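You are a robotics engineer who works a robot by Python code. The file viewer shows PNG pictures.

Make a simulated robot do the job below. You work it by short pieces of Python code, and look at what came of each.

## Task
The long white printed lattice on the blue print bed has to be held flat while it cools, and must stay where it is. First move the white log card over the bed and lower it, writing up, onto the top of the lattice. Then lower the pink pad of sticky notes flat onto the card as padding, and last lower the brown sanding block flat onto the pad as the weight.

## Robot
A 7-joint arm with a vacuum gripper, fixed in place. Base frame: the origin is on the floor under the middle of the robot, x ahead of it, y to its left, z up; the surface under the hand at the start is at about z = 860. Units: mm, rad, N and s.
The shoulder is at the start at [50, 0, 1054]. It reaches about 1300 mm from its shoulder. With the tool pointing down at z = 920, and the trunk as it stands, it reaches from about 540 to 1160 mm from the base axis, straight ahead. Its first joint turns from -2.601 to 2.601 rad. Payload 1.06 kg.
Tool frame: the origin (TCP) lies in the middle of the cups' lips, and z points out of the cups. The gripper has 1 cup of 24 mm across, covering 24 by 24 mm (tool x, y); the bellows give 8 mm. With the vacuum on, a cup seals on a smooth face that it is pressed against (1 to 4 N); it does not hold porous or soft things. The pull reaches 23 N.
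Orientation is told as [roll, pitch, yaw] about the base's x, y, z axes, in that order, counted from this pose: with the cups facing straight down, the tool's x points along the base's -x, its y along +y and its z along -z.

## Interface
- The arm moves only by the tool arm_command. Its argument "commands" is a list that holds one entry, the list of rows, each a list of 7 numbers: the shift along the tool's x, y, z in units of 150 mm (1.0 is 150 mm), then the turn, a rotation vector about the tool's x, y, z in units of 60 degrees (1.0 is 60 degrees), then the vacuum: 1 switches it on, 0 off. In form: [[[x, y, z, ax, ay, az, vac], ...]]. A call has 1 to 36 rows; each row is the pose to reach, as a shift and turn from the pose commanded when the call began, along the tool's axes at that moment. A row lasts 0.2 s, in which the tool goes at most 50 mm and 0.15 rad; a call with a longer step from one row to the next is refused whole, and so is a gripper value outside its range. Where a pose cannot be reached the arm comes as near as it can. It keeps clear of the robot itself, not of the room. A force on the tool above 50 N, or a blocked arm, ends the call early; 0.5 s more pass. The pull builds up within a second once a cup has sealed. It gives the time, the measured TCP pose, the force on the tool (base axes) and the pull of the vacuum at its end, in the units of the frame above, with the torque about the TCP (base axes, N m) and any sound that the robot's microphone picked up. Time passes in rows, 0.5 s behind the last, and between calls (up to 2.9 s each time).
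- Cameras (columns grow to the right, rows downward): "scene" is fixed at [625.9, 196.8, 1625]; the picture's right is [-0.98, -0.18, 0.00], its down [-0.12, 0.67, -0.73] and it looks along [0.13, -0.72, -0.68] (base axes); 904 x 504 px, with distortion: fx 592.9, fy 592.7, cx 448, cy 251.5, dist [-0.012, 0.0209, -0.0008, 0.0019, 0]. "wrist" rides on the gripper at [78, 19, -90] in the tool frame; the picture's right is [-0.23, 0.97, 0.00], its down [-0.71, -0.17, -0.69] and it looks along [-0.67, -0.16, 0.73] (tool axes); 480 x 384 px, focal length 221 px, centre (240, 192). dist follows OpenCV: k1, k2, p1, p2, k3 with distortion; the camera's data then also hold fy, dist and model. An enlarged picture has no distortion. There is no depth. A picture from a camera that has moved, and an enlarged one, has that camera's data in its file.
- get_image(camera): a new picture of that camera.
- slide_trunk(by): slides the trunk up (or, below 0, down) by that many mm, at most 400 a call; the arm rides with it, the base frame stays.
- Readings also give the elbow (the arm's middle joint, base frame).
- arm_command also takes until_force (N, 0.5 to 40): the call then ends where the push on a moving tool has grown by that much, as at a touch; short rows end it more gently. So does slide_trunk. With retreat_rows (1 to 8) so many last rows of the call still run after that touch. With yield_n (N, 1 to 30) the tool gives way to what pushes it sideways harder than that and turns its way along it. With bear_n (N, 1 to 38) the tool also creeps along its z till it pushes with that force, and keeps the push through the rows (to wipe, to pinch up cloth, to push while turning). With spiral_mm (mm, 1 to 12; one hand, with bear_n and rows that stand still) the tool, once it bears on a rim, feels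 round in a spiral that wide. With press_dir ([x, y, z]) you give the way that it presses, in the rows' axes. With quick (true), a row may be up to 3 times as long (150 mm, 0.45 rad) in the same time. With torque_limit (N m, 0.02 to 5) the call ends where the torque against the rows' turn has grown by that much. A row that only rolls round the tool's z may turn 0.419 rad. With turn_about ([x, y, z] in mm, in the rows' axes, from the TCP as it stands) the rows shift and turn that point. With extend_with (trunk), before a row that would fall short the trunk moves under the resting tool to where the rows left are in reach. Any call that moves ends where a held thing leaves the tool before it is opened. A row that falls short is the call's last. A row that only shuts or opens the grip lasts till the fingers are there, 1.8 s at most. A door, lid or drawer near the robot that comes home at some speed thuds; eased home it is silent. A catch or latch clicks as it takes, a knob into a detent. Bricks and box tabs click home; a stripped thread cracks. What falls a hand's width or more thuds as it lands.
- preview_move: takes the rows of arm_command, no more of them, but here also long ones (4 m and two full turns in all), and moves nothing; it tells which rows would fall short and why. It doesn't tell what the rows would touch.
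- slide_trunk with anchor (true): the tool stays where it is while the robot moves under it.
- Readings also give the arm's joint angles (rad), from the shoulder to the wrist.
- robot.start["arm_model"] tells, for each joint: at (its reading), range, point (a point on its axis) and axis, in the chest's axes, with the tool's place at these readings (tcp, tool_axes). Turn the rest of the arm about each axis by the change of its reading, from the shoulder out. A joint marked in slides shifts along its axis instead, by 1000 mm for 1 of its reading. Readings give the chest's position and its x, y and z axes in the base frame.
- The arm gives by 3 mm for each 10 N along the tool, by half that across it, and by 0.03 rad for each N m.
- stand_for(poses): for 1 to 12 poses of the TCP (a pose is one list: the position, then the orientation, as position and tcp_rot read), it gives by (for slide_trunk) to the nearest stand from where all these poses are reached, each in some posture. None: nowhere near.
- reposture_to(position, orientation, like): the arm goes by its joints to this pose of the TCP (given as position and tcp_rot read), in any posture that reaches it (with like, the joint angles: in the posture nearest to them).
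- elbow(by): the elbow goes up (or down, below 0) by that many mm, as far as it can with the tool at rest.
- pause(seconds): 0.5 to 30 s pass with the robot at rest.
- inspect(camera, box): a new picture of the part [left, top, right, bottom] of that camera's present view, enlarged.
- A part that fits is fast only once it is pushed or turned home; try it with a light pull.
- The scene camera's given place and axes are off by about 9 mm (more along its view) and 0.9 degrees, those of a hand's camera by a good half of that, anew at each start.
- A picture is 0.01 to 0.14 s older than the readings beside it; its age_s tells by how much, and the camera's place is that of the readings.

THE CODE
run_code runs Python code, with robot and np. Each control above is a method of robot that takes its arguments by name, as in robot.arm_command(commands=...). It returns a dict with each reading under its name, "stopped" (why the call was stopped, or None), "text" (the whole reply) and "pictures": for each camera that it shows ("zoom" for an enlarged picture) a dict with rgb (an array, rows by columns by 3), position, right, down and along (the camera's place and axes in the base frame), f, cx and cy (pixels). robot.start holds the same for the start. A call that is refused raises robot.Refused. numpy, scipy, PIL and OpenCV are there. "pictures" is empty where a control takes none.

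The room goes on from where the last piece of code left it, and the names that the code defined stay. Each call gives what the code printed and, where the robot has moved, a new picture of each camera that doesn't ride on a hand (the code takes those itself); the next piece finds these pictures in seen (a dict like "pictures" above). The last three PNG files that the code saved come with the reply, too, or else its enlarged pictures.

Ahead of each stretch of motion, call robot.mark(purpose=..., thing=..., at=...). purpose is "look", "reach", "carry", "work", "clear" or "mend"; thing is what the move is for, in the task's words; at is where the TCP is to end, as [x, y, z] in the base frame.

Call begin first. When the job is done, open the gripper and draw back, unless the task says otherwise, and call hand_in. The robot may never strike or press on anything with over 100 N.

Request:
begin()

```text
The code runs in /workdir/runs/start0.
t: 0.0
position: [547.2, -763.3, 1199.8]
tcp_rot: [0.0, -0.001, -0.003]
ft_force: [0.2, 0.1, -0.1]
moment: [-0.01, -0.02, 0.0]
pull: 0.1
joint angles: [0.991, 1.927, 0.223, 0.269, 0.0, -1.927, -0.991]
elbow: [497.8, -683.5, 1357.8]
trunk travel left (down, up): [-549.0, 161.0]
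chest position: [0.2, 0.9, 1053.7]
chest axes: [[1.0, -0.0002, 0.0], [0.0002, 1.0, 0.0001], [0.0, -0.0001, 1.0]]
at 0 s; pictures: scene
```

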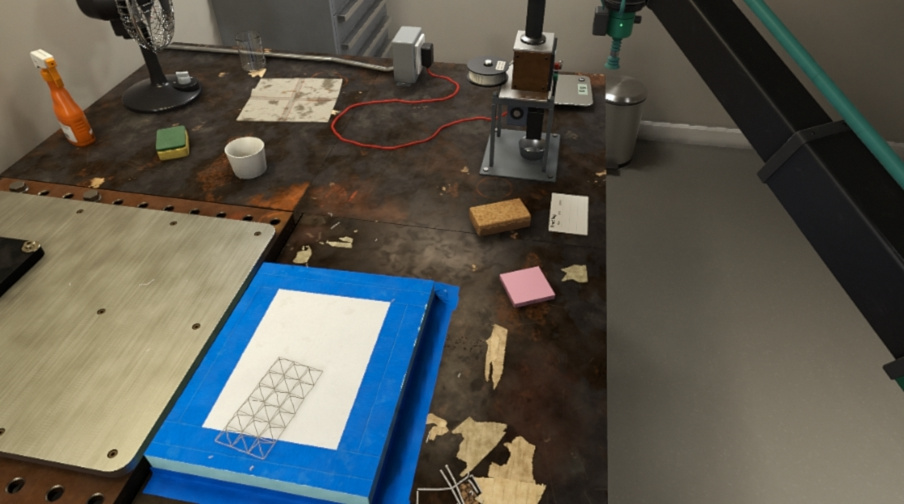

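```python
from PIL import Image
print(robot.start.keys())
print(robot.start['arm_model'])
p=robot.start['pictures']['scene']
print({k:v for k,v in p.items() if k!='rgb'})
def save(p,n): Image.fromarray(np.asarray(p['rgb']).astype(np.uint8)).save(n)
z1=robot.inspect(camera='scene',box=[450,170,620,320])['pictures']['zoom']; save(z1,'z1.png')
z2=robot.inspect(camera='scene',box=[180,330,360,480])['pictures']['zoom']; save(z2,'z2.png')
w0=robot.get_image(camera='wrist')['pictures']['wrist']; save(w0,'w0.png')
for z in (z1,z2,w0): print({k:v for k,v in z.items() if k!='rgb'}, z['rgb'].shape)
```

```text
dict_keys(['stopped', 'text', 't', 'position', 'tcp_rot', 'ft_force', 'moment', 'pull', 'joint angles', 'elbow', 'trunk travel left (down, up)', 'chest position', 'chest axes', 'pictures', 'arm_model'])
{'at': [0.99222, 1.92684, 0.22393, 0.26808, 0.00035, -1.92702, -0.99135], 'range': [[-2.56563, 2.56563], [0.66323, 2.40855], [0.0, 0.31416], [0.0, 0.31416], [-2.86234, 2.86234], [-2.00713, 2.00713], [-3.00197, 3.00197]], 'point': [[50.0, 0.1, -129.9], [50.0, 0.1, 0.1], [349.3, -458.1, 203.6], [497.0, -684.1, 304.1], [497.0, -684.1, 304.1], [548.2, -762.6, 338.9], [548.2, -762.6, 273.9]], 'axis': [[0.0, -0.0001, -1.0], [-0.8372, -0.5468, 0.0001], [0.5126, -0.7847, 0.3486], [0.5126, -0.7847, 0.3486], [0.5126, -0.7847, 0.3486], [-0.8372, -0.5469, -0.0002], [0.0001, 0.0002, -1.0]], 'slides': [False, False, True, True, False, False, False], 'tcp': [548.2, -762.5, 145.9], 'tool_axes': [[-1.0, 0.0007, -0.0001], [0.0007, 1.0, 0.0002], [0.0001, 0.0002, -1.0]]}
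{'position': array([ 625.9,  196.8, 1625. ]), 'right': array([-0.9832, -0.1823,  0.    ]), 'down': array([-0.124 ,  0.6687, -0.7332]), 'along': array([ 0.1337, -0.7209, -0.68  ]), 'f': 592.9, 'cx': 448.0, 'cy': 251.5, 'fy': 592.7, 'dist': array([-0.012 ,  0.0209, -0.0008,  0.0019,  0.    ]), 'model': 'radial', 'age_s': 0.043}
{'position': array([ 625.9,  196.8, 1625. ]), 'right': array([-0.9832, -0.1823,  0.    ]), 'down': array([-0.124 ,  0.6687, -0.7332]), 'along': array([ 0.1337, -0.7209, -0.68  ]), 'f': 2000.3, 'cx': 158.6, 'cy': 275.0, 'age_s': 0.043} (506, 904, 3)
{'position': array([ 625.9,  196.8, 1625. ]), 'right': array([-0.9832, -0.1823,  0.    ]), 'down': array([-0.124 ,  0.6687, -0.7332]), 'along': array([ 0.1337, -0.7209, -0.68  ]), 'f': 1988.5, 'cx': 1051.5, 'cy': -263.8, 'age_s': 0.043} (506, 904, 3)
{'position': array([ 468.9, -743.2, 1289.7]), 'right': array([2.375e-01, 9.714e-01, 2.000e-04]), 'down': array([ 0.7078, -0.1731,  0.6848]), 'along': array([ 0.6653, -0.1625, -0.7287]), 'f': 221.4, 'cx': 240.0, 'cy': 192.0, 'age_s': 0.034} (384, 480, 3)
at 0 s; pictures: z1.png, z2.png, w0.png
```

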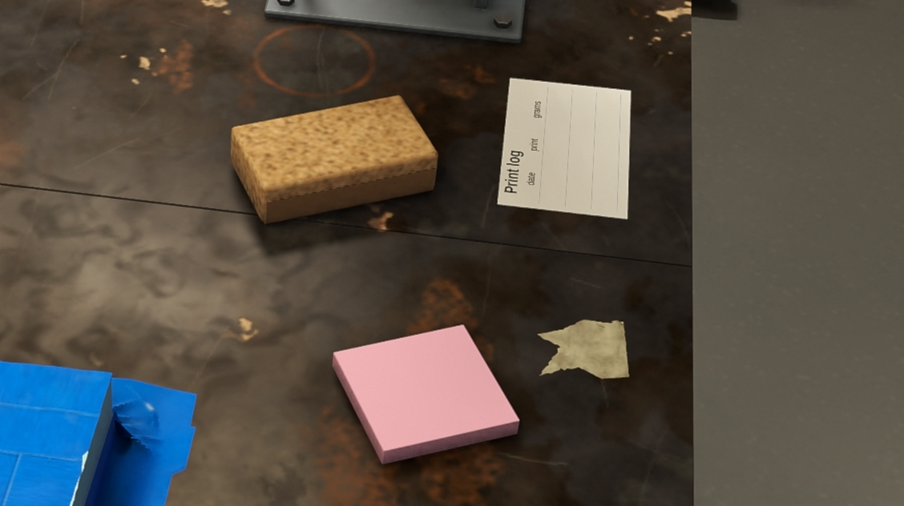

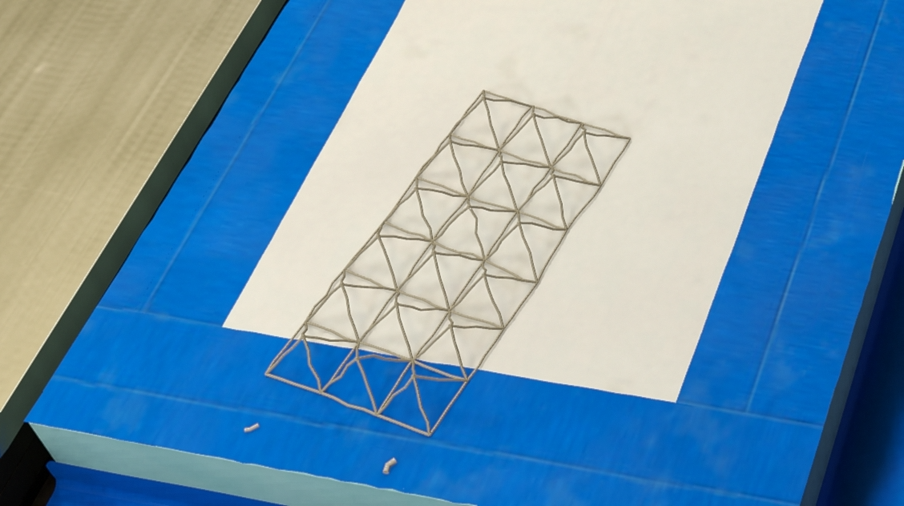

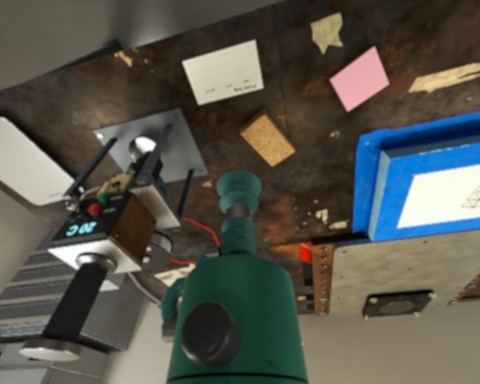

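```python
wz1=robot.inspect(camera='wrist',box=[170,25,290,121])['pictures']['zoom']; save(wz1,'wz1.png')
wz2=robot.inspect(camera='wrist',box=[220,100,320,180])['pictures']['zoom']; save(wz2,'wz2.png')
wz3=robot.inspect(camera='wrist',box=[310,38,410,118])['pictures']['zoom']; save(wz3,'wz3.png')
for z in (wz1,wz2,wz3): print({k:v for k,v in z.items() if k!='rgb'}, z['rgb'].shape)
```

```text
{'position': array([ 468.9, -743.2, 1289.7]), 'right': array([2.375e-01, 9.714e-01, 2.000e-04]), 'down': array([ 0.7078, -0.1731,  0.6848]), 'along': array([ 0.6653, -0.1625, -0.7287]), 'f': 885.5, 'cx': 280.0, 'cy': 668.0, 'age_s': 0.034} (384, 480, 3)
{'position': array([ 468.9, -743.2, 1289.7]), 'right': array([2.375e-01, 9.714e-01, 2.000e-04]), 'down': array([ 0.7078, -0.1731,  0.6848]), 'along': array([ 0.6653, -0.1625, -0.7287]), 'f': 1062.6, 'cx': 96.0, 'cy': 441.6, 'age_s': 0.034} (384, 480, 3)
{'position': array([ 468.9, -743.2, 1289.7]), 'right': array([2.375e-01, 9.714e-01, 2.000e-04]), 'down': array([ 0.7078, -0.1731,  0.6848]), 'along': array([ 0.6653, -0.1625, -0.7287]), 'f': 1062.6, 'cx': -336.0, 'cy': 739.2, 'age_s': 0.034} (384, 480, 3)
at 0 s; pictures: wz1.png, wz2.png, wz3.png
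```

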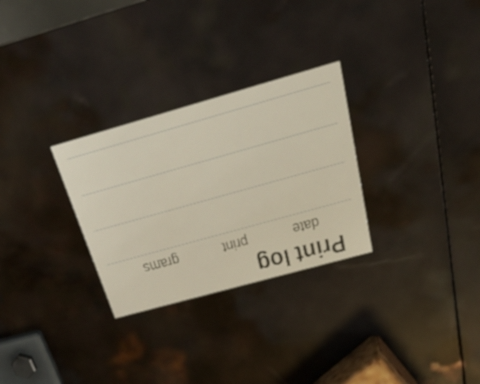

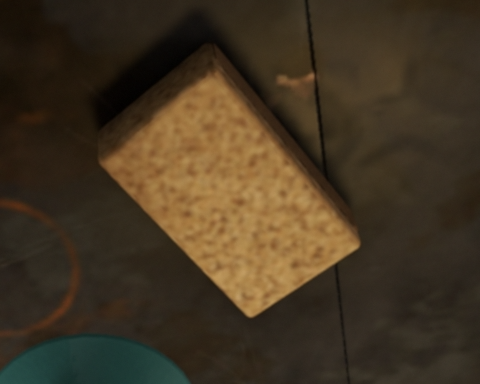

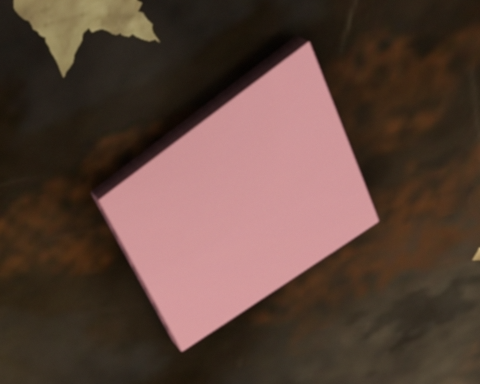

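```python
np.set_printoptions(precision=1,suppress=True)
def ray(p,u,v):
    d=np.array(p['along'])+np.array(p['right'])*(u-p['cx'])/p['f']+np.array(p['down'])*(v-p['cy'])/p['f']
    return np.array(p['position'],float),d/np.linalg.norm(d)
def onz(p,u,v,z):
    o,d=ray(p,u,v); return o+d*(z-o[2])/d[2]
def tri(obs):
    A=np.zeros((3,3));b=np.zeros(3);R=[]
    for p,u,v in obs:
        o,d=ray(p,u,v);M=np.eye(3)-np.outer(d,d);A+=M;b+=M@o;R.append((o,M))
    x=np.linalg.solve(A,b);return x,[round(float(np.linalg.norm(M@(x-o))),1) for o,M in R]
def proj(p,X):
    d=np.array(X)-p['position'];z=d@p['along']
    return np.array([p['cx']+p['f']*(d@p['right'])/z,p['cy']+p['f']*(d@p['down'])/z])
card_s=[(498,204.5),(510.5,78.5),(631,90.5),(627,218.5)]
card_w=[(372.5,251.5),(115,318.5),(50.5,147),(340,61)]
blk_s=[(231.5,128),(400,95.5),(438,154),(266,194)]
blk_w=[(251,318),(100,160),(214,64),(360,243)]
pad_s=[(332.5,352.5),(464,325),(519,420),(383,451)]
pad_w=[(182,352),(98,199),(310,41),(379,221)]
for n,S,W,wz in (('card',card_s,card_w,wz1),('blk',blk_s,blk_w,wz2),('pad',pad_s,pad_w,wz3)):
    P=[]
    for s,w in zip(S,W):
        x,r=tri([(z1,*s),(wz,*w)]);P.append(x);print(n,x,r)
    P=np.array(P);print(' c',P.mean(0),[np.linalg.norm(P[i]-P[(i+1)%4]).round(1) for i in range(4)])
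z3=robot.inspect(camera='scene',box=[205,350,335,466])['pictures']['zoom']; save(z3,'z3.png')
z4=robot.inspect(camera='scene',box=[205,405,305,465])['pictures']['zoom']; save(z4,'z4.png')
wz4=robot.inspect(camera='wrist',box=[340,110,480,250])['pictures']['zoom']; save(wz4,'wz4.png')
```

```text
card [ 604.3 -730.7  850.1] [13.9, 13.9]
card [ 604.1 -857.8  851. ] [14.9, 14.9]
card [ 528.2 -860.7  846.8] [14.4, 14.4]
card [ 528.5 -731.9  847.2] [13.1, 13.1]
 c [ 566.3 -795.3  848.8] [np.float64(127.1), np.float64(76.0), np.float64(128.8), np.float64(75.9)]
blk [ 764.2 -738.7  882.4] [13.5, 13.5]
blk [ 669.1 -788.5  881.2] [13.7, 13.7]
blk [ 641.5 -736.4  879.3] [12.7, 12.7]
blk [ 736.7 -685.9  878.8] [14.2, 14.2]
 c [ 702.9 -737.4  880.4] [np.float64(107.3), np.float64(59.0), np.float64(107.8), np.float64(59.6)]
pad [ 684.2 -577.4  861.8] [12.7, 12.7]
pad [ 616.3 -612.1  860.1] [12.9, 12.9]
pad [ 582.5 -543.8  860.2] [12.0, 12.0]
pad [ 649.9 -509.6  861.3] [12.0, 12.0]
 c [ 633.2 -560.7  860.8] [np.float64(76.2), np.float64(76.3), np.float64(75.6), np.float64(76.0)]
at 0 s; pictures: z3.png, z4.png, wz4.png
```

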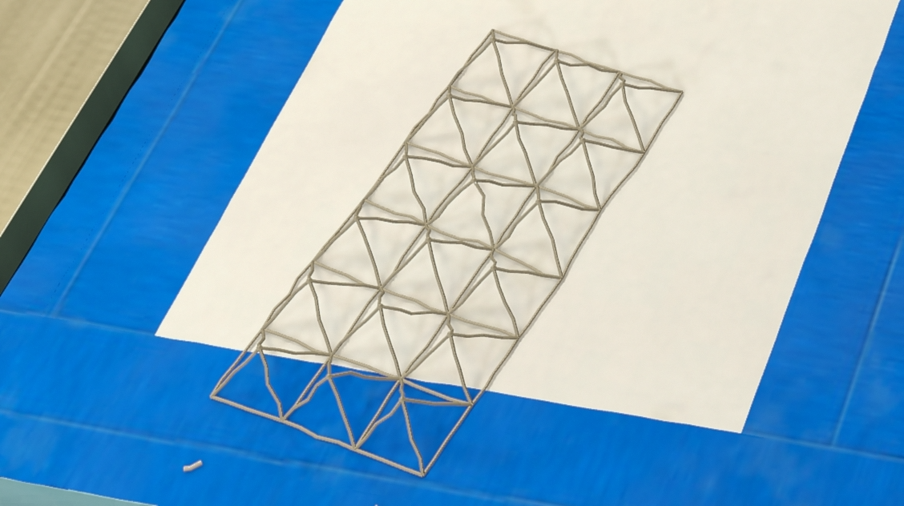

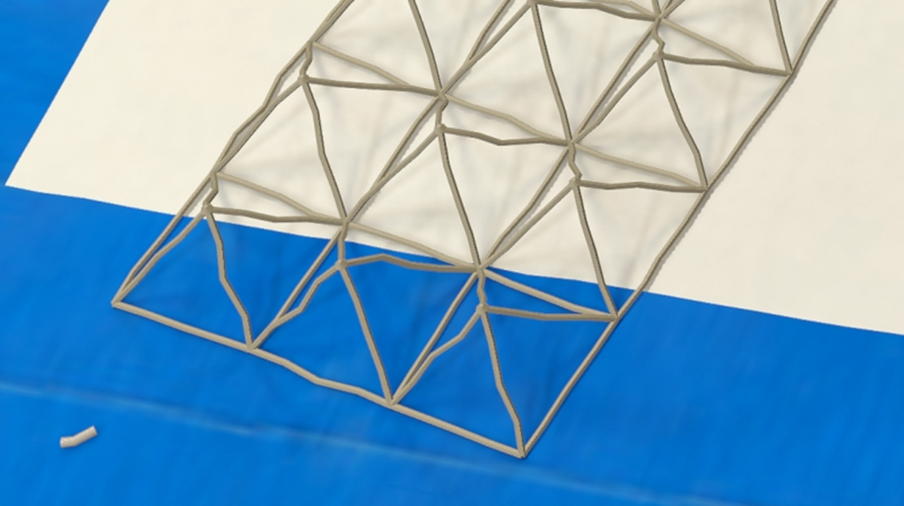

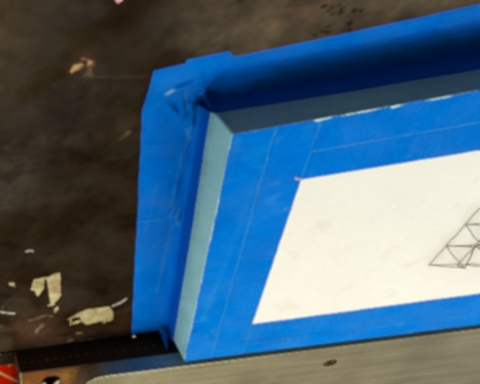

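```python
zc0=robot.inspect(camera='scene',box=[565,0,665,84])['pictures']['zoom']; save(zc0,'zc0.png')
wc0=robot.inspect(camera='wrist',box=[200,160,280,224])['pictures']['zoom']; save(wc0,'wc0.png')
P0=np.array(robot.start['position']);print(proj(zc0,P0),proj(wc0,P0),zc0['f'],wc0['f'])
zb=robot.inspect(camera='scene',box=[220,230,480,376])['pictures']['zoom']; save(zb,'zb.png')
```

```text
[376.2 335.7] [229.6 162.7] 3569.0 1328.2
at 0 s; pictures: zc0.png, wc0.png, zb.png
```

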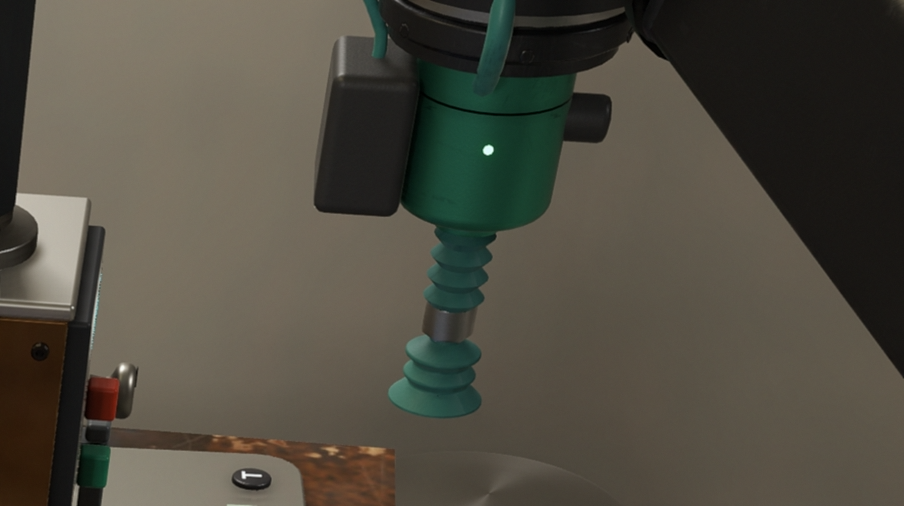

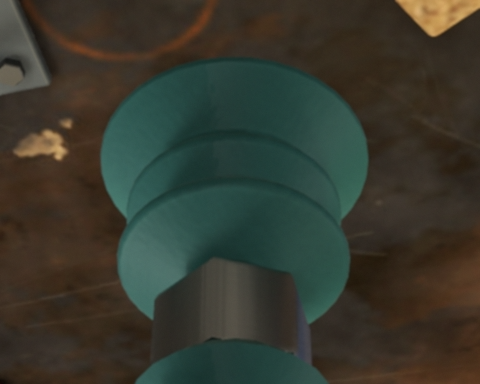

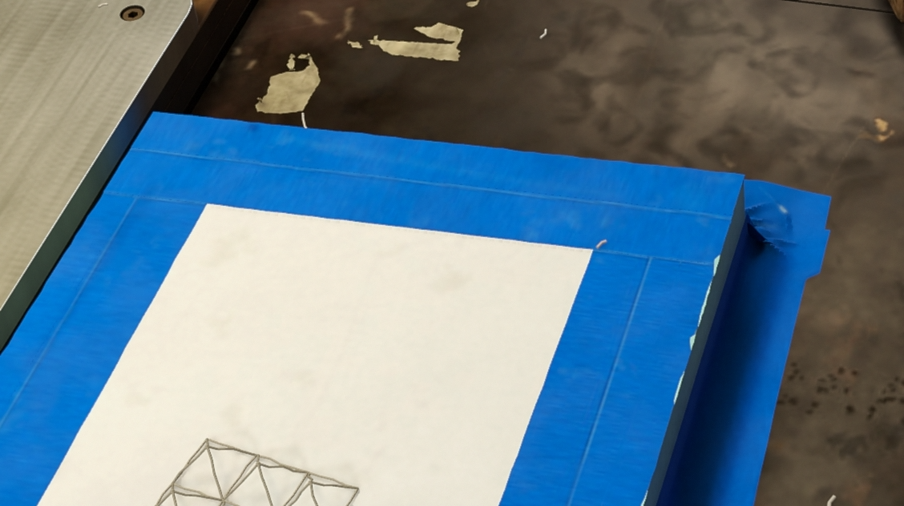

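```python
from scipy.optimize import least_squares
from scipy.spatial.transform import Rotation as Rot
def camR(p): return np.array([p['right'],p['down'],p['along']],float).T
def corr(p,c):
    R=camR(p);q=dict(p);q['position']=np.array(p['position'],float)+R@c[:3]
    R2=R@Rot.from_rotvec(c[3:6]).as_matrix();q['right'],q['down'],q['along']=R2.T;return q
OBS=[] # (name,cam,pic,u,v,sigma_px)
def add(name,cam,p,uv,s=1.5): OBS.append((name,cam,p,uv[0],uv[1],s))
for n,S,W,wz,s in (('card',card_s,card_w,wz1,1.0),('blk',blk_s,blk_w,wz2,3.0),('pad',pad_s,pad_w,wz3,1.5)):
    for i in range(4): add(f'{n}{i}','s',z1,S[i],s);add(f'{n}{i}','w',wz,W[i],s)
for n,a,b in (('sh0',(593,249),(299,179)),('sh1',(207,204),(253,323)),('bed0',(744,174),(234,133)),('bed1',(153,112),(186,361)),('lat0',(207,439),(429,264))):
    add(n,'s',zb,a);add(n,'w',wz4,b)
KNOWN=[('s',zc0,P0,(435,399),3.),('w',wc0,P0,(234.5,156),6.)]
ZPRI={}  # name -> (z,sigma)
LEVEL=[['card0','card1','card2','card3'],['pad0','pad1','pad2','pad3'],['blk0','blk1','blk2','blk3'],['sh0','sh1','bed0','bed1']]
def BA(verbose=True):
    names=sorted({o[0] for o in OBS});names=[n for n in names if sum(o[0]==n for o in OBS)>1]
    X0=[tri([(o[2],o[3],o[4]) for o in OBS if o[0]==n])[0] for n in names]
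    def res(x):
        C={'s':x[:6],'w':x[6:12]};X=dict(zip(names,x[12:].reshape(-1,3)));r=[]
        for n,c,p,u,v,s in OBS:
            if n in X: r+=list((proj(corr(p,C[c]),X[n])-[u,v])/s)
        for c,p,P,uv,s in KNOWN: r+=list((proj(corr(p,C[c]),P)-uv)/s)
        for g in LEVEL:
            zs=np.array([X[n][2] for n in g if n in X]);r+=list((zs-zs.mean())/0.4)
        for n,(z,s) in ZPRI.items(): r.append((X[n][2]-z)/s)
        r+=list(x[:3]/[6,6,10])+list(x[3:6]/0.012)+list(x[6:9]/[3,3,5])+list(x[9:12]/0.007)
        return np.array(r)
    sol=least_squares(res,np.r_[np.zeros(12),np.ravel(X0)],x_scale='jac')
    x=sol.x;cov=np.linalg.inv(sol.jac.T@sol.jac);sd=np.sqrt(np.diag(cov))
    X=dict(zip(names,x[12:].reshape(-1,3)))
    if verbose:
        print('cost',2*sol.cost,len(sol.fun)-len(x));print('scene',x[:3],np.degrees(x[3:6]).round(2).tolist(),'wrist',x[6:9],np.degrees(x[9:12]).round(2).tolist())
        for i,n in enumerate(names): print(n,X[n],sd[12+3*i:15+3*i])
    return x[:6],x[6:12],X
CS,CW,X=BA()
zbed=np.mean([X[n][2] for n in ('sh0','sh1','bed0','bed1')])
lat_s=[(492,30),(682.5,92),(423,475),(211,397)]
L=np.array([onz(corr(z3,CS),*q,zbed+0.7) for q in lat_s]);print(L,L.mean(0),[np.linalg.norm(L[i]-L[(i+1)%4]).round(1) for i in range(4)])
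```

```text
cost 10.009964652567414 37
scene [-2.1 -4.5 -1. ] [0.7, -0.81, -0.1] wrist [-0.5  0.9 -2.8] [0.13, 0.03, 0.07]
bed0 [ 796.5 -504.   911.8] [2.9 3.2 3.2]
bed1 [1104.3 -492.   911.8] [5.6 4.2 3.3]
blk0 [ 775.3 -743.4  888. ] [2.9 2.6 3.3]
blk1 [ 679.3 -793.2  888. ] [2.2 2.4 3.3]
blk2 [ 650.3 -740.2  888. ] [1.9 2.2 3.3]
blk3 [ 745.9 -689.8  887.9] [2.7 2.4 3.3]
card0 [ 613.  -734.3  861.7] [1.6 2.  3.5]
card1 [ 613.8 -861.2  861.7] [1.7 2.6 3.5]
card2 [ 537.9 -861.5  861.8] [1.4 2.5 3.5]
card3 [ 537.3 -734.8  861.7] [1.5 1.9 3.5]
lat0 [ 992.8 -300.5  912.4] [4.8 5.  3.8]
pad0 [ 692.1 -581.7  871. ] [2.2 2.6 3.3]
pad1 [ 624.3 -616.6  871. ] [1.8 2.3 3.2]
pad2 [ 590.  -549.1  871.1] [1.9 2.6 3.2]
pad3 [ 657.2 -514.5  871. ] [2.2 2.9 3.3]
sh0 [ 857.2 -442.5  911.5] [3.4 3.7 3.3]
sh1 [1050.7 -435.7  911.7] [5.1 4.3 3.3]
[[ 992.9 -300.3  912.4]
 [ 918.5 -287.8  912.4]
 [ 946.4 -139.9  912.4]
 [1021.5 -151.7  912.4]] [ 969.8 -219.9  912.4] [np.float64(75.5), np.float64(150.5), np.float64(76.0), np.float64(151.3)]
at 0 s; pictures: none, as the robot has not moved
```

```python
z4c=corr(z4,CS)
for ap,cs in (((482,308),[(522,455),(391,403),(480,268),(615,318)]),((342,263),[(391,403),(251,347),(346,221),(480,268)]),((208,207),[(251,347),(114,302),(216,173),(346,221)]),((576,181),[(615,318),(480,268),(572,143),(706,188)])):
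    c=np.mean([onz(z4c,*q,zbed+0.7) for q in cs],0);o,d=ray(z4c,*ap);t=((c-o)[:2]@d[:2])/(d[:2]@d[:2]);print(c,o+t*d)
s0=corr(robot.start['pictures']['scene'],CS);w0c=corr(w0,CW)
print('press base',onz(s0,481,171,865),onz(s0,556,179,865))
print('press body',tri([(s0,552,54),(w0c,141,268)]),tri([(s0,549,90),(w0c,131,193)]))
F0=np.diag([-1.,1,-1])
def Rof(rpy): return Rot.from_euler('xyz',rpy).as_matrix()@F0
CMD={'p':np.array(robot.start['position'],float),'R':Rof(robot.start['tcp_rot'])}
def torows(poses,vac):
    rows=[]
    for i,(p,R) in enumerate(poses):
        v=vac[i] if hasattr(vac,'__len__') else vac
        rows.append([*(CMD['R'].T@(np.array(p)-CMD['p'])/150),*(Rot.from_matrix(CMD['R'].T@R).as_rotvec()/np.radians(60)),v])
    return [[[float(a) for a in r] for r in rows]]
def path(way,R1,vmax=42,acc=14,rad=45,rot_span=(0,1)):
    pts=[CMD['p']]+[np.array(w,float) for w in way];D=[pts[0]]
    for i in range(1,len(pts)-1):
        a,b,c=pts[i-1:i+2];la,lc=np.linalg.norm(b-a),np.linalg.norm(c-b)
        ra=min(rad,la*(0.7 if i==1 else .5));rc=min(rad,lc*(0.7 if i==len(pts)-2 else .5))
        s,e=b+(a-b)*ra/la,b+(c-b)*rc/lc
        D+=[(1-t)**2*s+2*t*(1-t)*b+t*t*e for t in np.linspace(0,1,20)]
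    D=np.array(D+[pts[-1]]);S=np.r_[0,np.cumsum(np.linalg.norm(np.diff(D,axis=0),axis=1))];Lt=S[-1]
    rv=Rot.from_matrix(CMD['R'].T@R1).as_rotvec()
    while True:
        v=min(vmax,np.sqrt(acc*Lt));ta=v/acc;T=Lt/v+ta;n=int(np.ceil(T));t=np.arange(1,n+1)*T/n
        s=np.where(t<ta,acc*t*t/2,np.where(t>T-ta,Lt-acc*(T-t)**2/2,v*(t-ta/2)))
        u=np.clip((s/Lt-rot_span[0])/(rot_span[1]-rot_span[0]),0,1);u=0.5*u+0.5*(3*u*u-2*u**3)
        if np.max(np.diff(np.r_[0,u]))*np.linalg.norm(rv)<0.14: break
        vmax*=0.93
    return [(np.array([np.interp(si,S,D[:,k]) for k in range(3)]),CMD['R']@Rot.from_rotvec(rv*ui).as_matrix()) for si,ui in zip(s,u)]
def go(poses,vac,**kw):
    global LAST
    r=robot.arm_command(commands=torows(poses,vac),**kw);LAST=r
    if r['stopped']: CMD['p']=np.array(r['position'],float);CMD['R']=poses[-1][1]
    else: CMD['p'],CMD['R']=np.array(poses[-1][0]),poses[-1][1]
    print(r['text']);return r
cardC=np.mean([X[f'card{i}'] for i in range(4)],0)
ps=path([[cardC[0],cardC[1],990],[cardC[0],cardC[1],890]],Rof([0,0,0]))
print(len(ps));print(robot.preview_move(commands=torows(ps,0))['text'])
print(robot.stand_for(poses=[[575,-798,858,0,0,0],[970,-220,925,0,0,-.2],[970,-220,1030,0,0,-.85],[641,-565,866,0,0,-.2],[713,-742,885,0,0,-.85]])['text'])
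```

```text
[ 956.3 -154.2  912.4] [ 956.1 -154.4  927.8]
[ 981.2 -158.5  912.4] [ 981.6 -158.1  926.7]
[1006.5 -162.4  912.4] [1006.3 -162.6  928. ]
[ 951.6 -178.7  912.4] [ 951.5 -178.8  926.4]
press base [ 777.3 -911.5  865. ] [ 609.3 -911.   865. ]
press body (array([ 651. , -891.7, 1168.1]), [10.2, 10.2]) (array([ 647.6, -953.2, 1053.9]), [0.1, 0.1])
11
every row is in reach
by: 0.0
at 0 s; pictures: scene
```

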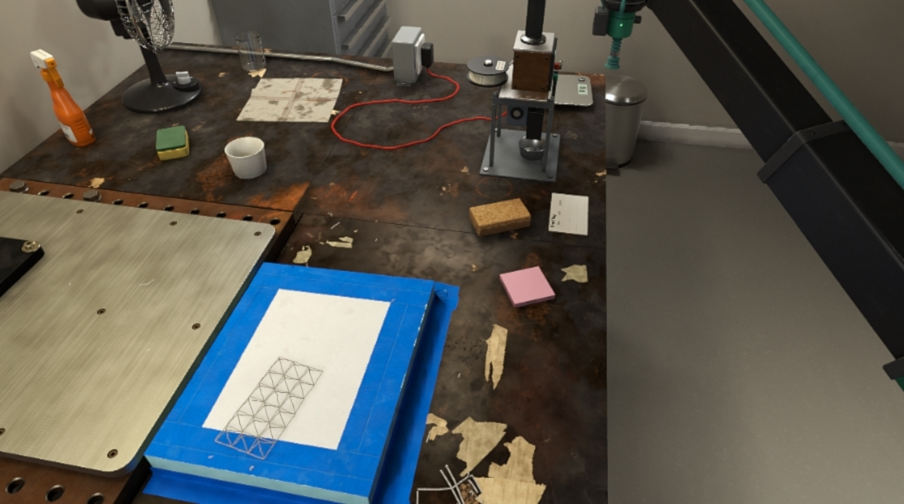

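```python
robot.mark(purpose='reach',thing='white log card',at=[float(cardC[0]),float(cardC[1]),861.])
r=go(ps,0)
P1=np.array(r['position'])
w1=robot.get_image(camera='wrist')['pictures']['wrist']
def big(p,n,k=2): Image.fromarray(np.asarray(p['rgb']).astype(np.uint8)).resize((p['rgb'].shape[1]*k,p['rgb'].shape[0]*k),Image.BICUBIC).save(n)
big(w1,'w1.png')
zc1=robot.inspect(camera='scene',box=[520,160,620,244])['pictures']['zoom']; save(zc1,'zc1.png')
print(proj(corr(zc1,CS),P1),[proj(corr(w1,CW),X[f'card{i}'])*2 for i in range(4)])
```

```text
t: 2.7
position: [575.5, -797.6, 889.5]
tcp_rot: [0.0, -0.001, -0.001]
ft_force: [0.7, -0.3, -0.4]
moment: [-0.02, 0.04, -0.01]
pull: 0.0
joint angles: [0.988, 1.6, 0.218, 0.258, 0.0, -1.6, -0.986]
elbow: [522.4, -713.1, 1078.6]
joints allow a turn about the tool's z of: [3.84, -1.92]
trunk travel left (down, up): [-549.0, 161.0]
chest position: [0.2, 0.9, 1053.7]
chest axes: [[1.0, 0.0, 0.0], [0.0, 1.0, 0.0001], [0.0, -0.0001, 1.0]]
[456.6 256.4] [array([673.3, 366.6]), array([345.1, 424.7]), array([228.6, 255. ]), array([688. , 137.4])]
at 3 s; pictures: scene, w1.png, zc1.png
```

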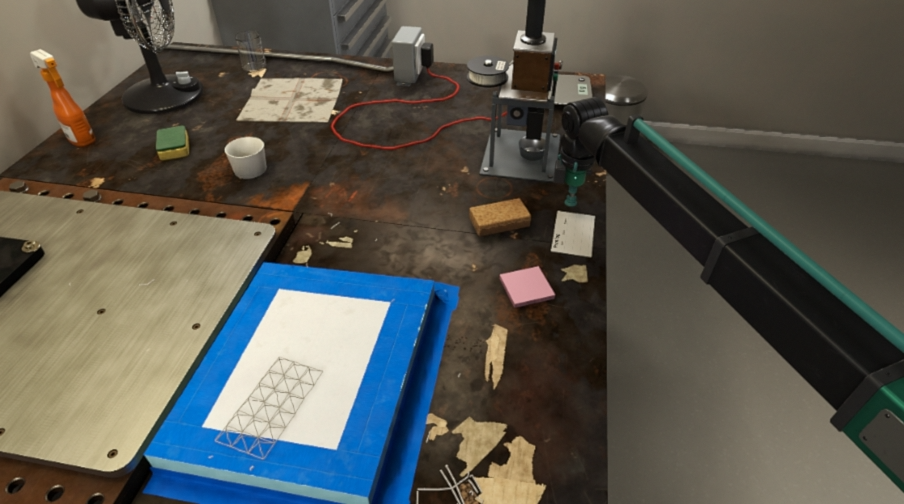

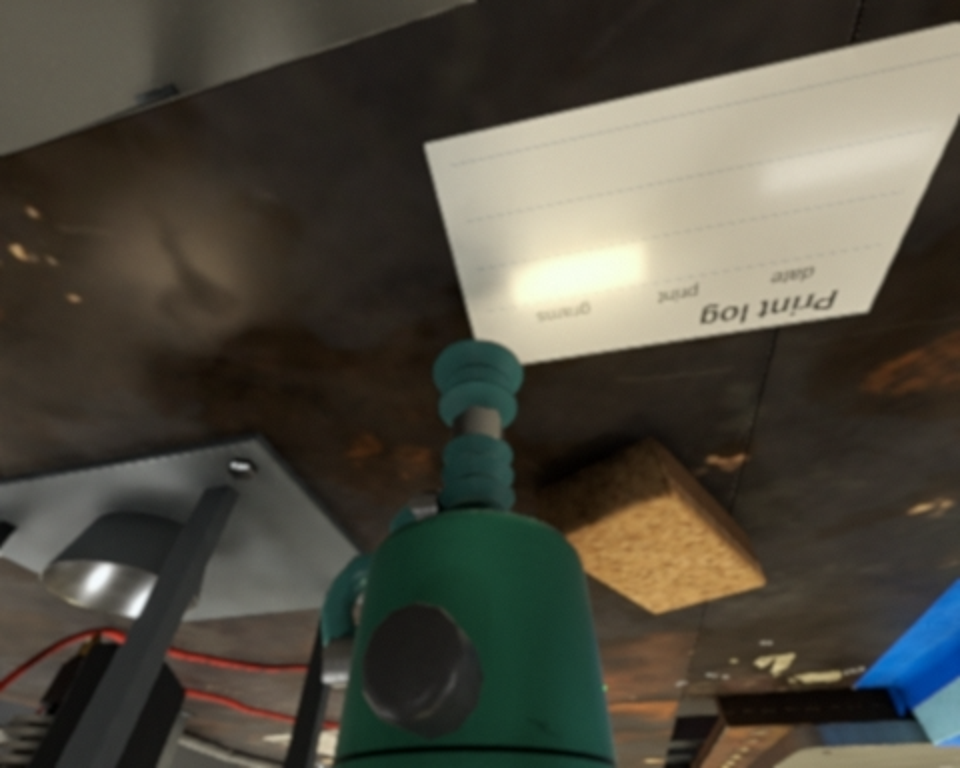

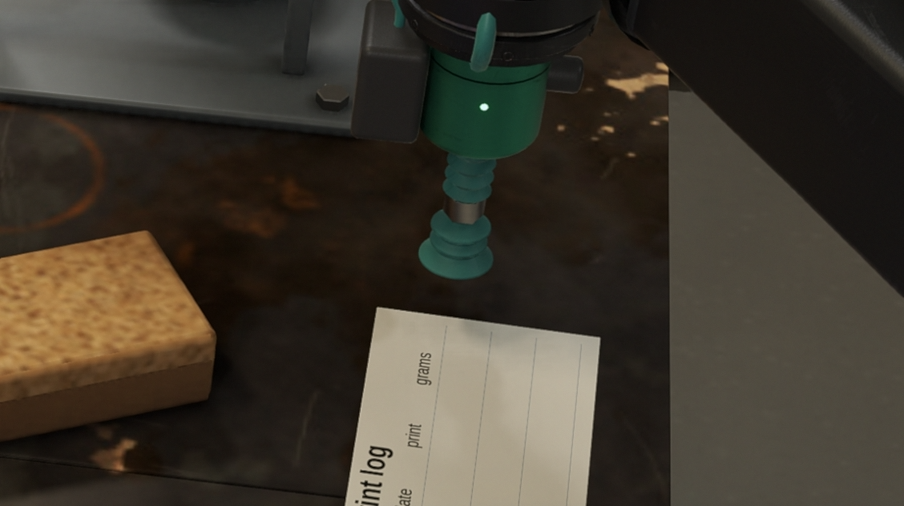

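```python
z5=robot.inspect(camera='scene',box=[450,170,620,320])['pictures']['zoom']; save(z5,'z5.png')
w1b=robot.get_image(camera='wrist')['pictures']['wrist']
print(np.abs(w1b['rgb'].astype(float)-w1['rgb']).mean())
wz5=robot.inspect(camera='wrist',box=[200,0,480,224])['pictures']['zoom']; big(wz5,'wz5.png')
wz6=robot.inspect(camera='wrist',box=[265,205,395,309])['pictures']['zoom']; big(wz6,'wz6.png')
w1c=corr(w1,CW)
print(onz(w1c,424/2,144/2,861.7),onz(w1c,869/2,312/2,861.7))
print(onz(corr(zc1,CS),600.5,337.5,861.7),onz(corr(zc1,CS),377.5,307,861.7))
```

```text
3.014377170138889
[ 523.6 -797.4  861.7] [ 603.8 -674.7  861.7]
[ 523.4 -798.2  861.7] [ 599.1 -801.2  861.7]
at 3 s; pictures: z5.png, wz5.png, wz6.png
```

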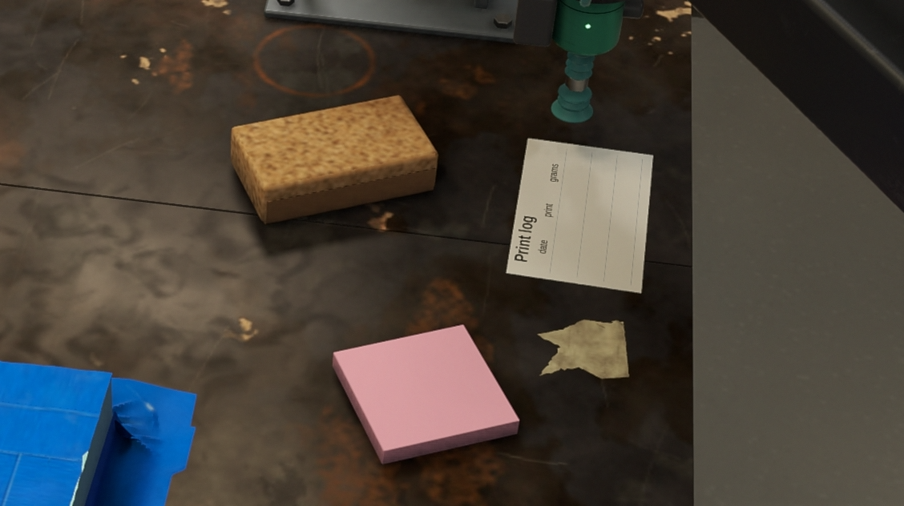

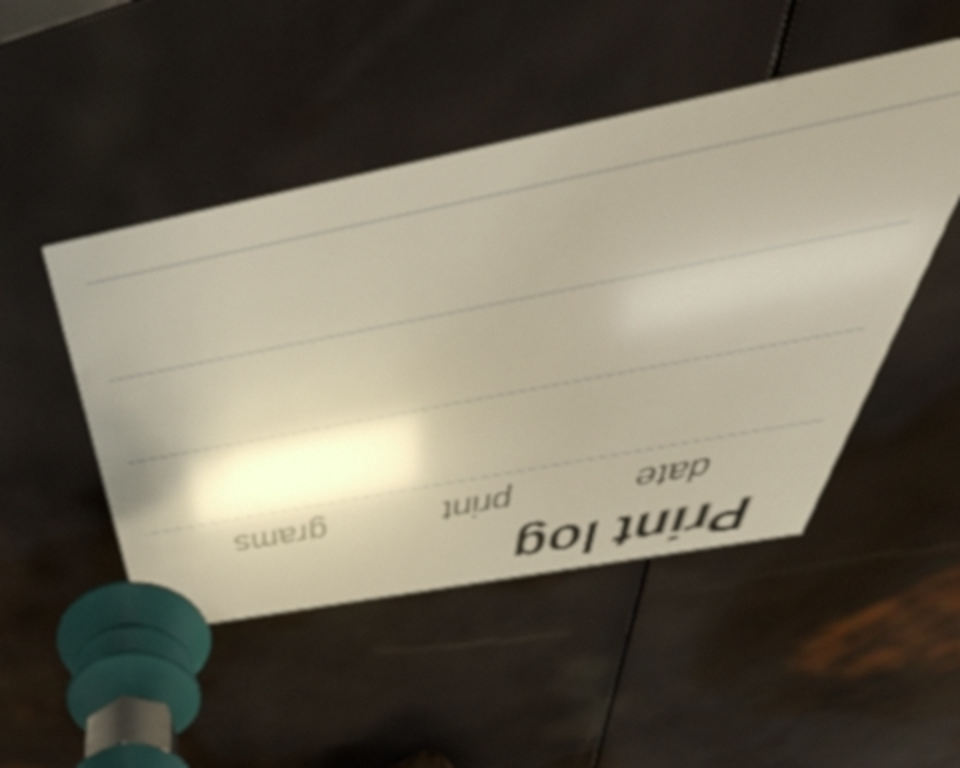

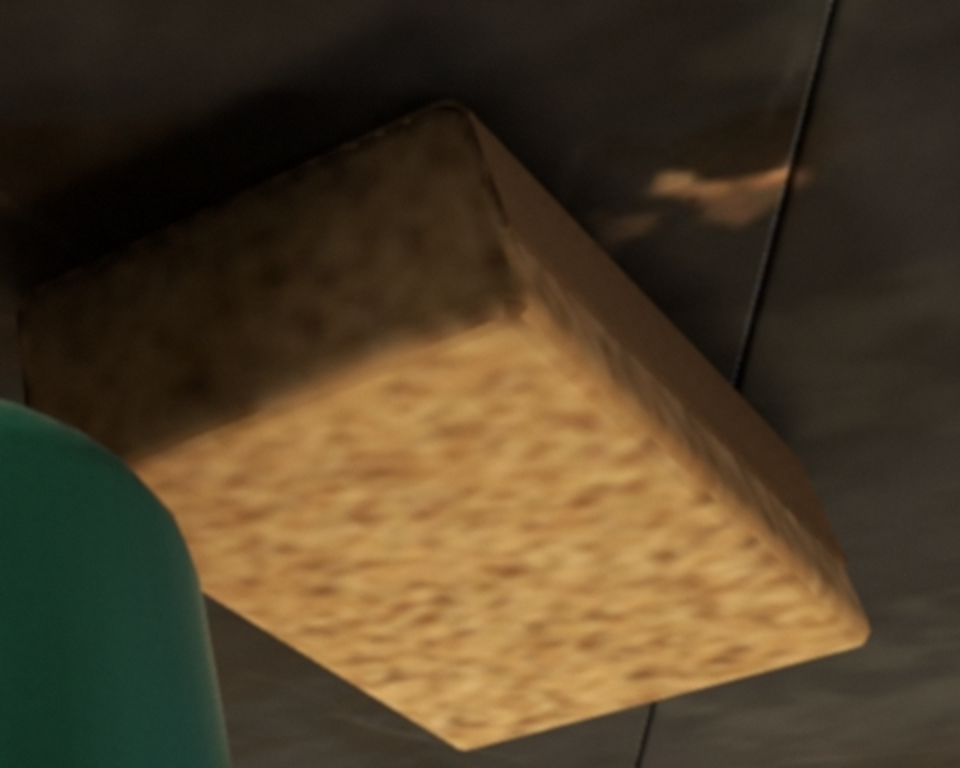

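```python
cs2=[(506.5,273),(527.5,138.5),(653,155),(641,292.5)]
add('cb0','s',z5,cs2[0],1);add('cb0','w',wz5,(802/2,534/2),1)
add('cb2','s',z5,cs2[2],1);add('cb2','w',wz5,(42/2,247/2),1)
add('blk0','w',wz6,(463/2,752/2),5);add('blk3','w',wz6,(871/2,640/2),5)
KNOWN.append(('s',zc1,P1,(456.3,257),2.))
LEVEL[0]+=['cb0','cb2']
CS,CW,X=BA()
zt=X['cb0'][2]
CB=np.array([onz(corr(z5,CS),*q,zt) for q in cs2]);cardC=CB.mean(0)
def ang(v): return float(np.degrees(np.arctan2(v[1],v[0])))
cardA=ang(CB[0]-CB[1]+CB[3]-CB[2]);print(CB,cardC,cardA)
```

```text
cost 12.164099590772322 47
scene [-1.9 -5.  -1. ] [0.68, -0.82, -0.06] wrist [-0.5  0.9 -3.4] [0.08, 0.01, 0.07]
bed0 [ 796.5 -504.   912.2] [1.7 1.8 1.6]
bed1 [1104.3 -492.1  912.3] [2.6 3.  1.7]
blk0 [ 775.4 -743.5  888.3] [1.5 1.6 1.2]
blk1 [ 679.3 -793.3  888.3] [1.3 1.6 1.2]
blk2 [ 650.3 -740.3  888.2] [1.2 1.5 1.2]
blk3 [ 746.2 -690.5  888.2] [1.5 1.5 1.1]
card0 [ 613.  -734.4  861.6] [0.8 1.1 0.9]
card1 [ 613.9 -861.4  861.6] [0.8 1.2 0.9]
card2 [ 537.9 -861.8  861.7] [0.7 1.2 0.9]
card3 [ 537.3 -734.9  861.7] [0.7 1.  0.9]
cb0 [ 603.8 -674.5  861.6] [0.9 1.  0.8]
cb2 [ 523.4 -797.4  861.8] [0.6 0.7 0.9]
lat0 [ 992.8 -300.6  913. ] [2.8 2.8 2.1]
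pad0 [ 692.2 -581.7  871.2] [1.3 1.4 1.4]
pad1 [ 624.3 -616.6  871.2] [1.1 1.2 1.3]
pad2 [ 590.  -549.1  871.3] [1.3 1.2 1.4]
pad3 [ 657.2 -514.5  871.3] [1.5 1.4 1.4]
sh0 [ 857.2 -442.5  912. ] [2.  2.1 1.6]
sh1 [1050.7 -435.8  912.2] [2.6 2.8 1.7]
[[ 603.9 -674.3  861.6]
 [ 599.5 -801.   861.6]
 [ 523.4 -798.6  861.6]
 [ 528.3 -671.7  861.6]] [ 563.7 -736.4  861.6] 87.89021331534016
at 3 s; pictures: none, as the robot has not moved
```

```python
from PIL import ImageDraw
def overlay(p,c,polys,n,k=2):
    im=Image.fromarray(np.asarray(p['rgb']).astype(np.uint8));im=im.resize((im.width*k,im.height*k),Image.BICUBIC);d=ImageDraw.Draw(im);pc=corr(p,c)
    for P in polys:
        for q in P:
            u,v=proj(pc,q)*k;d.ellipse([u-3,v-3,u+3,v+3],outline=(255,0,0))
    im.save(n)
robot.mark(purpose='reach',thing='white log card',at=[563.7,-736.3,860.])
r=go(path([[563.7,-736.3,888],[563.7,-736.3,873]],Rof([0,0,0]),rad=25),0)
w2=robot.get_image(camera='wrist')['pictures']['wrist'];overlay(w2,CW,[CB,[cardC]],'w2.png')
```

```text
t: 4.2
position: [562.8, -735.0, 871.9]
tcp_rot: [0.0, -0.001, -0.003]
ft_force: [-0.1, 0.3, 0.2]
moment: [0.01, 0.01, -0.01]
pull: 0.1
joint angles: [0.962, 1.583, 0.188, 0.229, 0.0, -1.583, -0.96]
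elbow: [506.9, -651.3, 1063.2]
joints allow a turn about the tool's z of: [3.84, -1.92]
trunk travel left (down, up): [-549.0, 161.0]
chest position: [0.2, 1.0, 1053.7]
chest axes: [[1.0, 0.0, 0.0001], [0.0, 1.0, 0.0], [-0.0001, 0.0, 1.0]]
at 4 s; pictures: scene, w2.png
```

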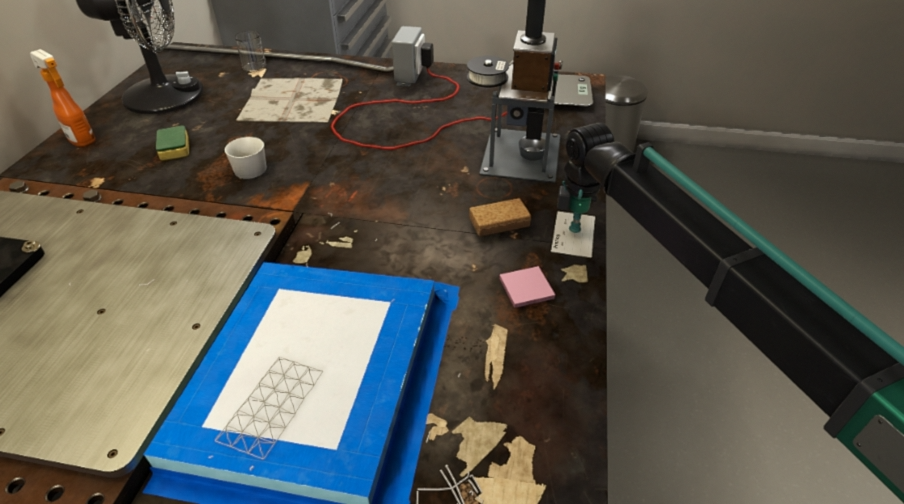

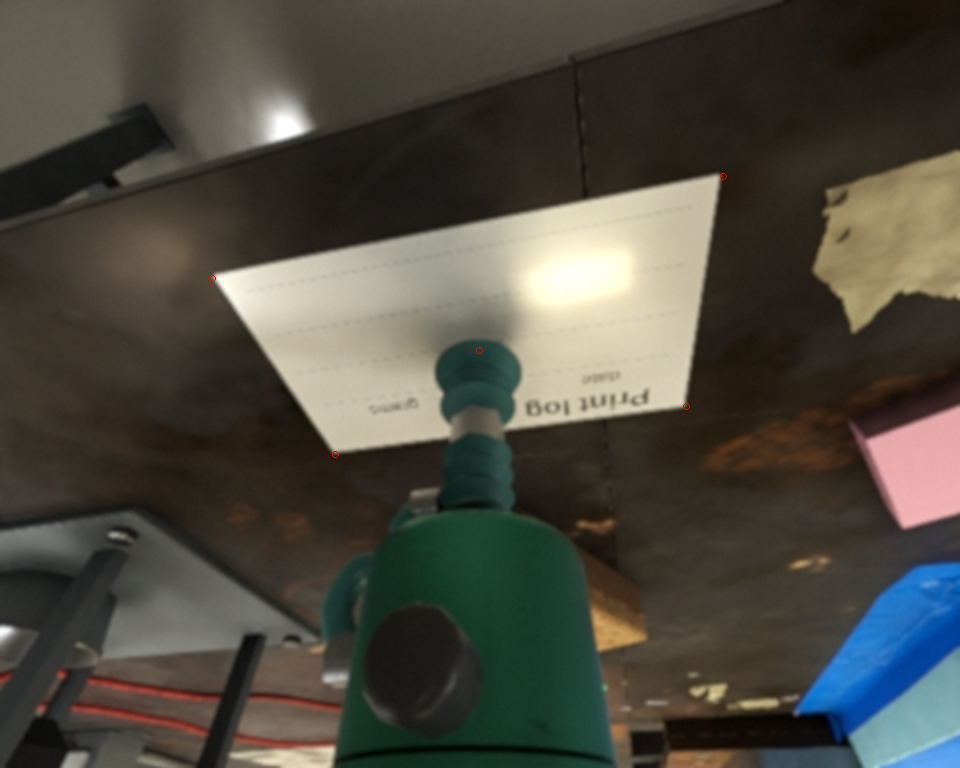

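```python
def line(to,step,R=None):
    to=np.array(to,float);n=max(1,int(np.ceil(np.linalg.norm(to-CMD['p'])/step)))
    rv=np.zeros(3) if R is None else Rot.from_matrix(CMD['R'].T@R).as_rotvec()
    return [(CMD['p']+(to-CMD['p'])*(i+1)/n,CMD['R']@Rot.from_rotvec(rv*(i+1)/n).as_matrix()) for i in range(n)]
r=go(line([563.7,-736.3,854],2.5),1,until_force=2.5)
```

```text
t: 6.2
position: [562.1, -735.5, 858.4]
tcp_rot: [0.0, -0.001, -0.003]
ft_force: [-0.9, 0.6, 0.8]
moment: [-0.01, -0.02, -0.01]
pull: 7.8
joint angles: [0.962, 1.569, 0.188, 0.229, 0.0, -1.569, -0.96]
elbow: [505.0, -652.8, 1052.3]
joints allow a turn about the tool's z of: [3.84, -1.92]
trunk travel left (down, up): [-549.0, 161.0]
chest position: [0.1, 1.0, 1053.6]
chest axes: [[1.0, 0.0, 0.0001], [0.0, 1.0, 0.0], [-0.0001, 0.0, 1.0]]
stopped in row 8: the force on the tool changed by as much as was asked; the commanded pose now lies on the row's line, as far along as the tool got
at 6 s; pictures: scene
```

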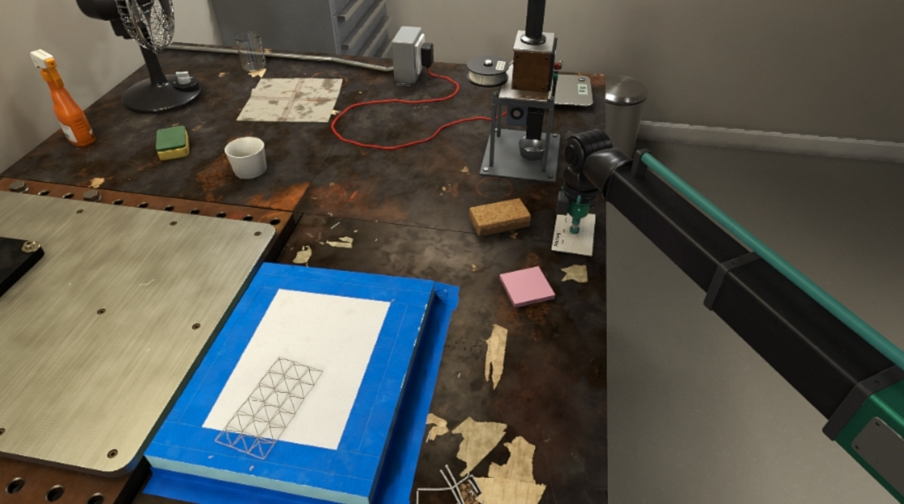

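```python
def go(poses,vac,**kw):
    global LAST
    p0=CMD['p'].copy()
    r=robot.arm_command(commands=torows(poses,vac),**kw);LAST=r
    if r['stopped']:
        d=np.array(poses[-1][0])-p0;d/=np.linalg.norm(d)
        CMD['p']=p0+d*((np.array(r['position'])-p0)@d);CMD['R']=poses[-1][1]
    else: CMD['p'],CMD['R']=np.array(poses[-1][0]),poses[-1][1]
    print(r['text']);return r
CMD['p']=np.array([563.7,-736.3,858.4])
zbed=912.2
L=np.array([onz(corr(z3,CS),*q,zbed+0.7) for q in lat_s]);latC=L.mean(0);latA=ang(L[3]-L[0]+L[2]-L[1]);print(L,latC,latA)
yaw1=np.radians(latA-cardA)
robot.mark(purpose='carry',thing='white log card',at=[float(latC[0]),float(latC[1]),928.])
ps=path([[563.7,-736.3,990],[latC[0],latC[1],1010],[latC[0],latC[1],970]],Rof([0,0,yaw1]),vmax=40,acc=10,rad=70,rot_span=(0.08,0.9))
r=go(ps,1)
w3=robot.get_image(camera='wrist')['pictures']['wrist'];overlay(w3,CW,[L],'w3.png')
z6=robot.inspect(camera='scene',box=[170,320,350,470])['pictures']['zoom']; overlay(z6,CS,[L,[r['position']]],'z6.png',1)
```

```text
[[ 993.  -300.5  912.9]
 [ 918.6 -287.9  912.9]
 [ 946.5 -140.1  912.9]
 [1021.7 -151.9  912.9]] [ 969.9 -220.1  912.9] 79.17791708651626
t: 11.5
position: [970.6, -217.9, 971.7]
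tcp_rot: [0.002, 0.0, -0.152]
ft_force: [-0.1, -0.4, 0.2]
moment: [0.02, -0.02, -0.04]
pull: 7.9
joint angles: [0.234, 1.686, 0.22, 0.253, 0.002, -1.686, -0.082]
elbow: [874.0, -195.6, 1153.9]
joints allow a turn about the tool's z of: [2.967, -2.793]
trunk travel left (down, up): [-549.0, 161.0]
chest position: [0.2, 0.9, 1053.7]
chest axes: [[1.0, 0.0, 0.0], [0.0, 1.0, 0.0001], [0.0, -0.0001, 1.0]]
at 11 s; pictures: scene, w3.png, z6.png
```

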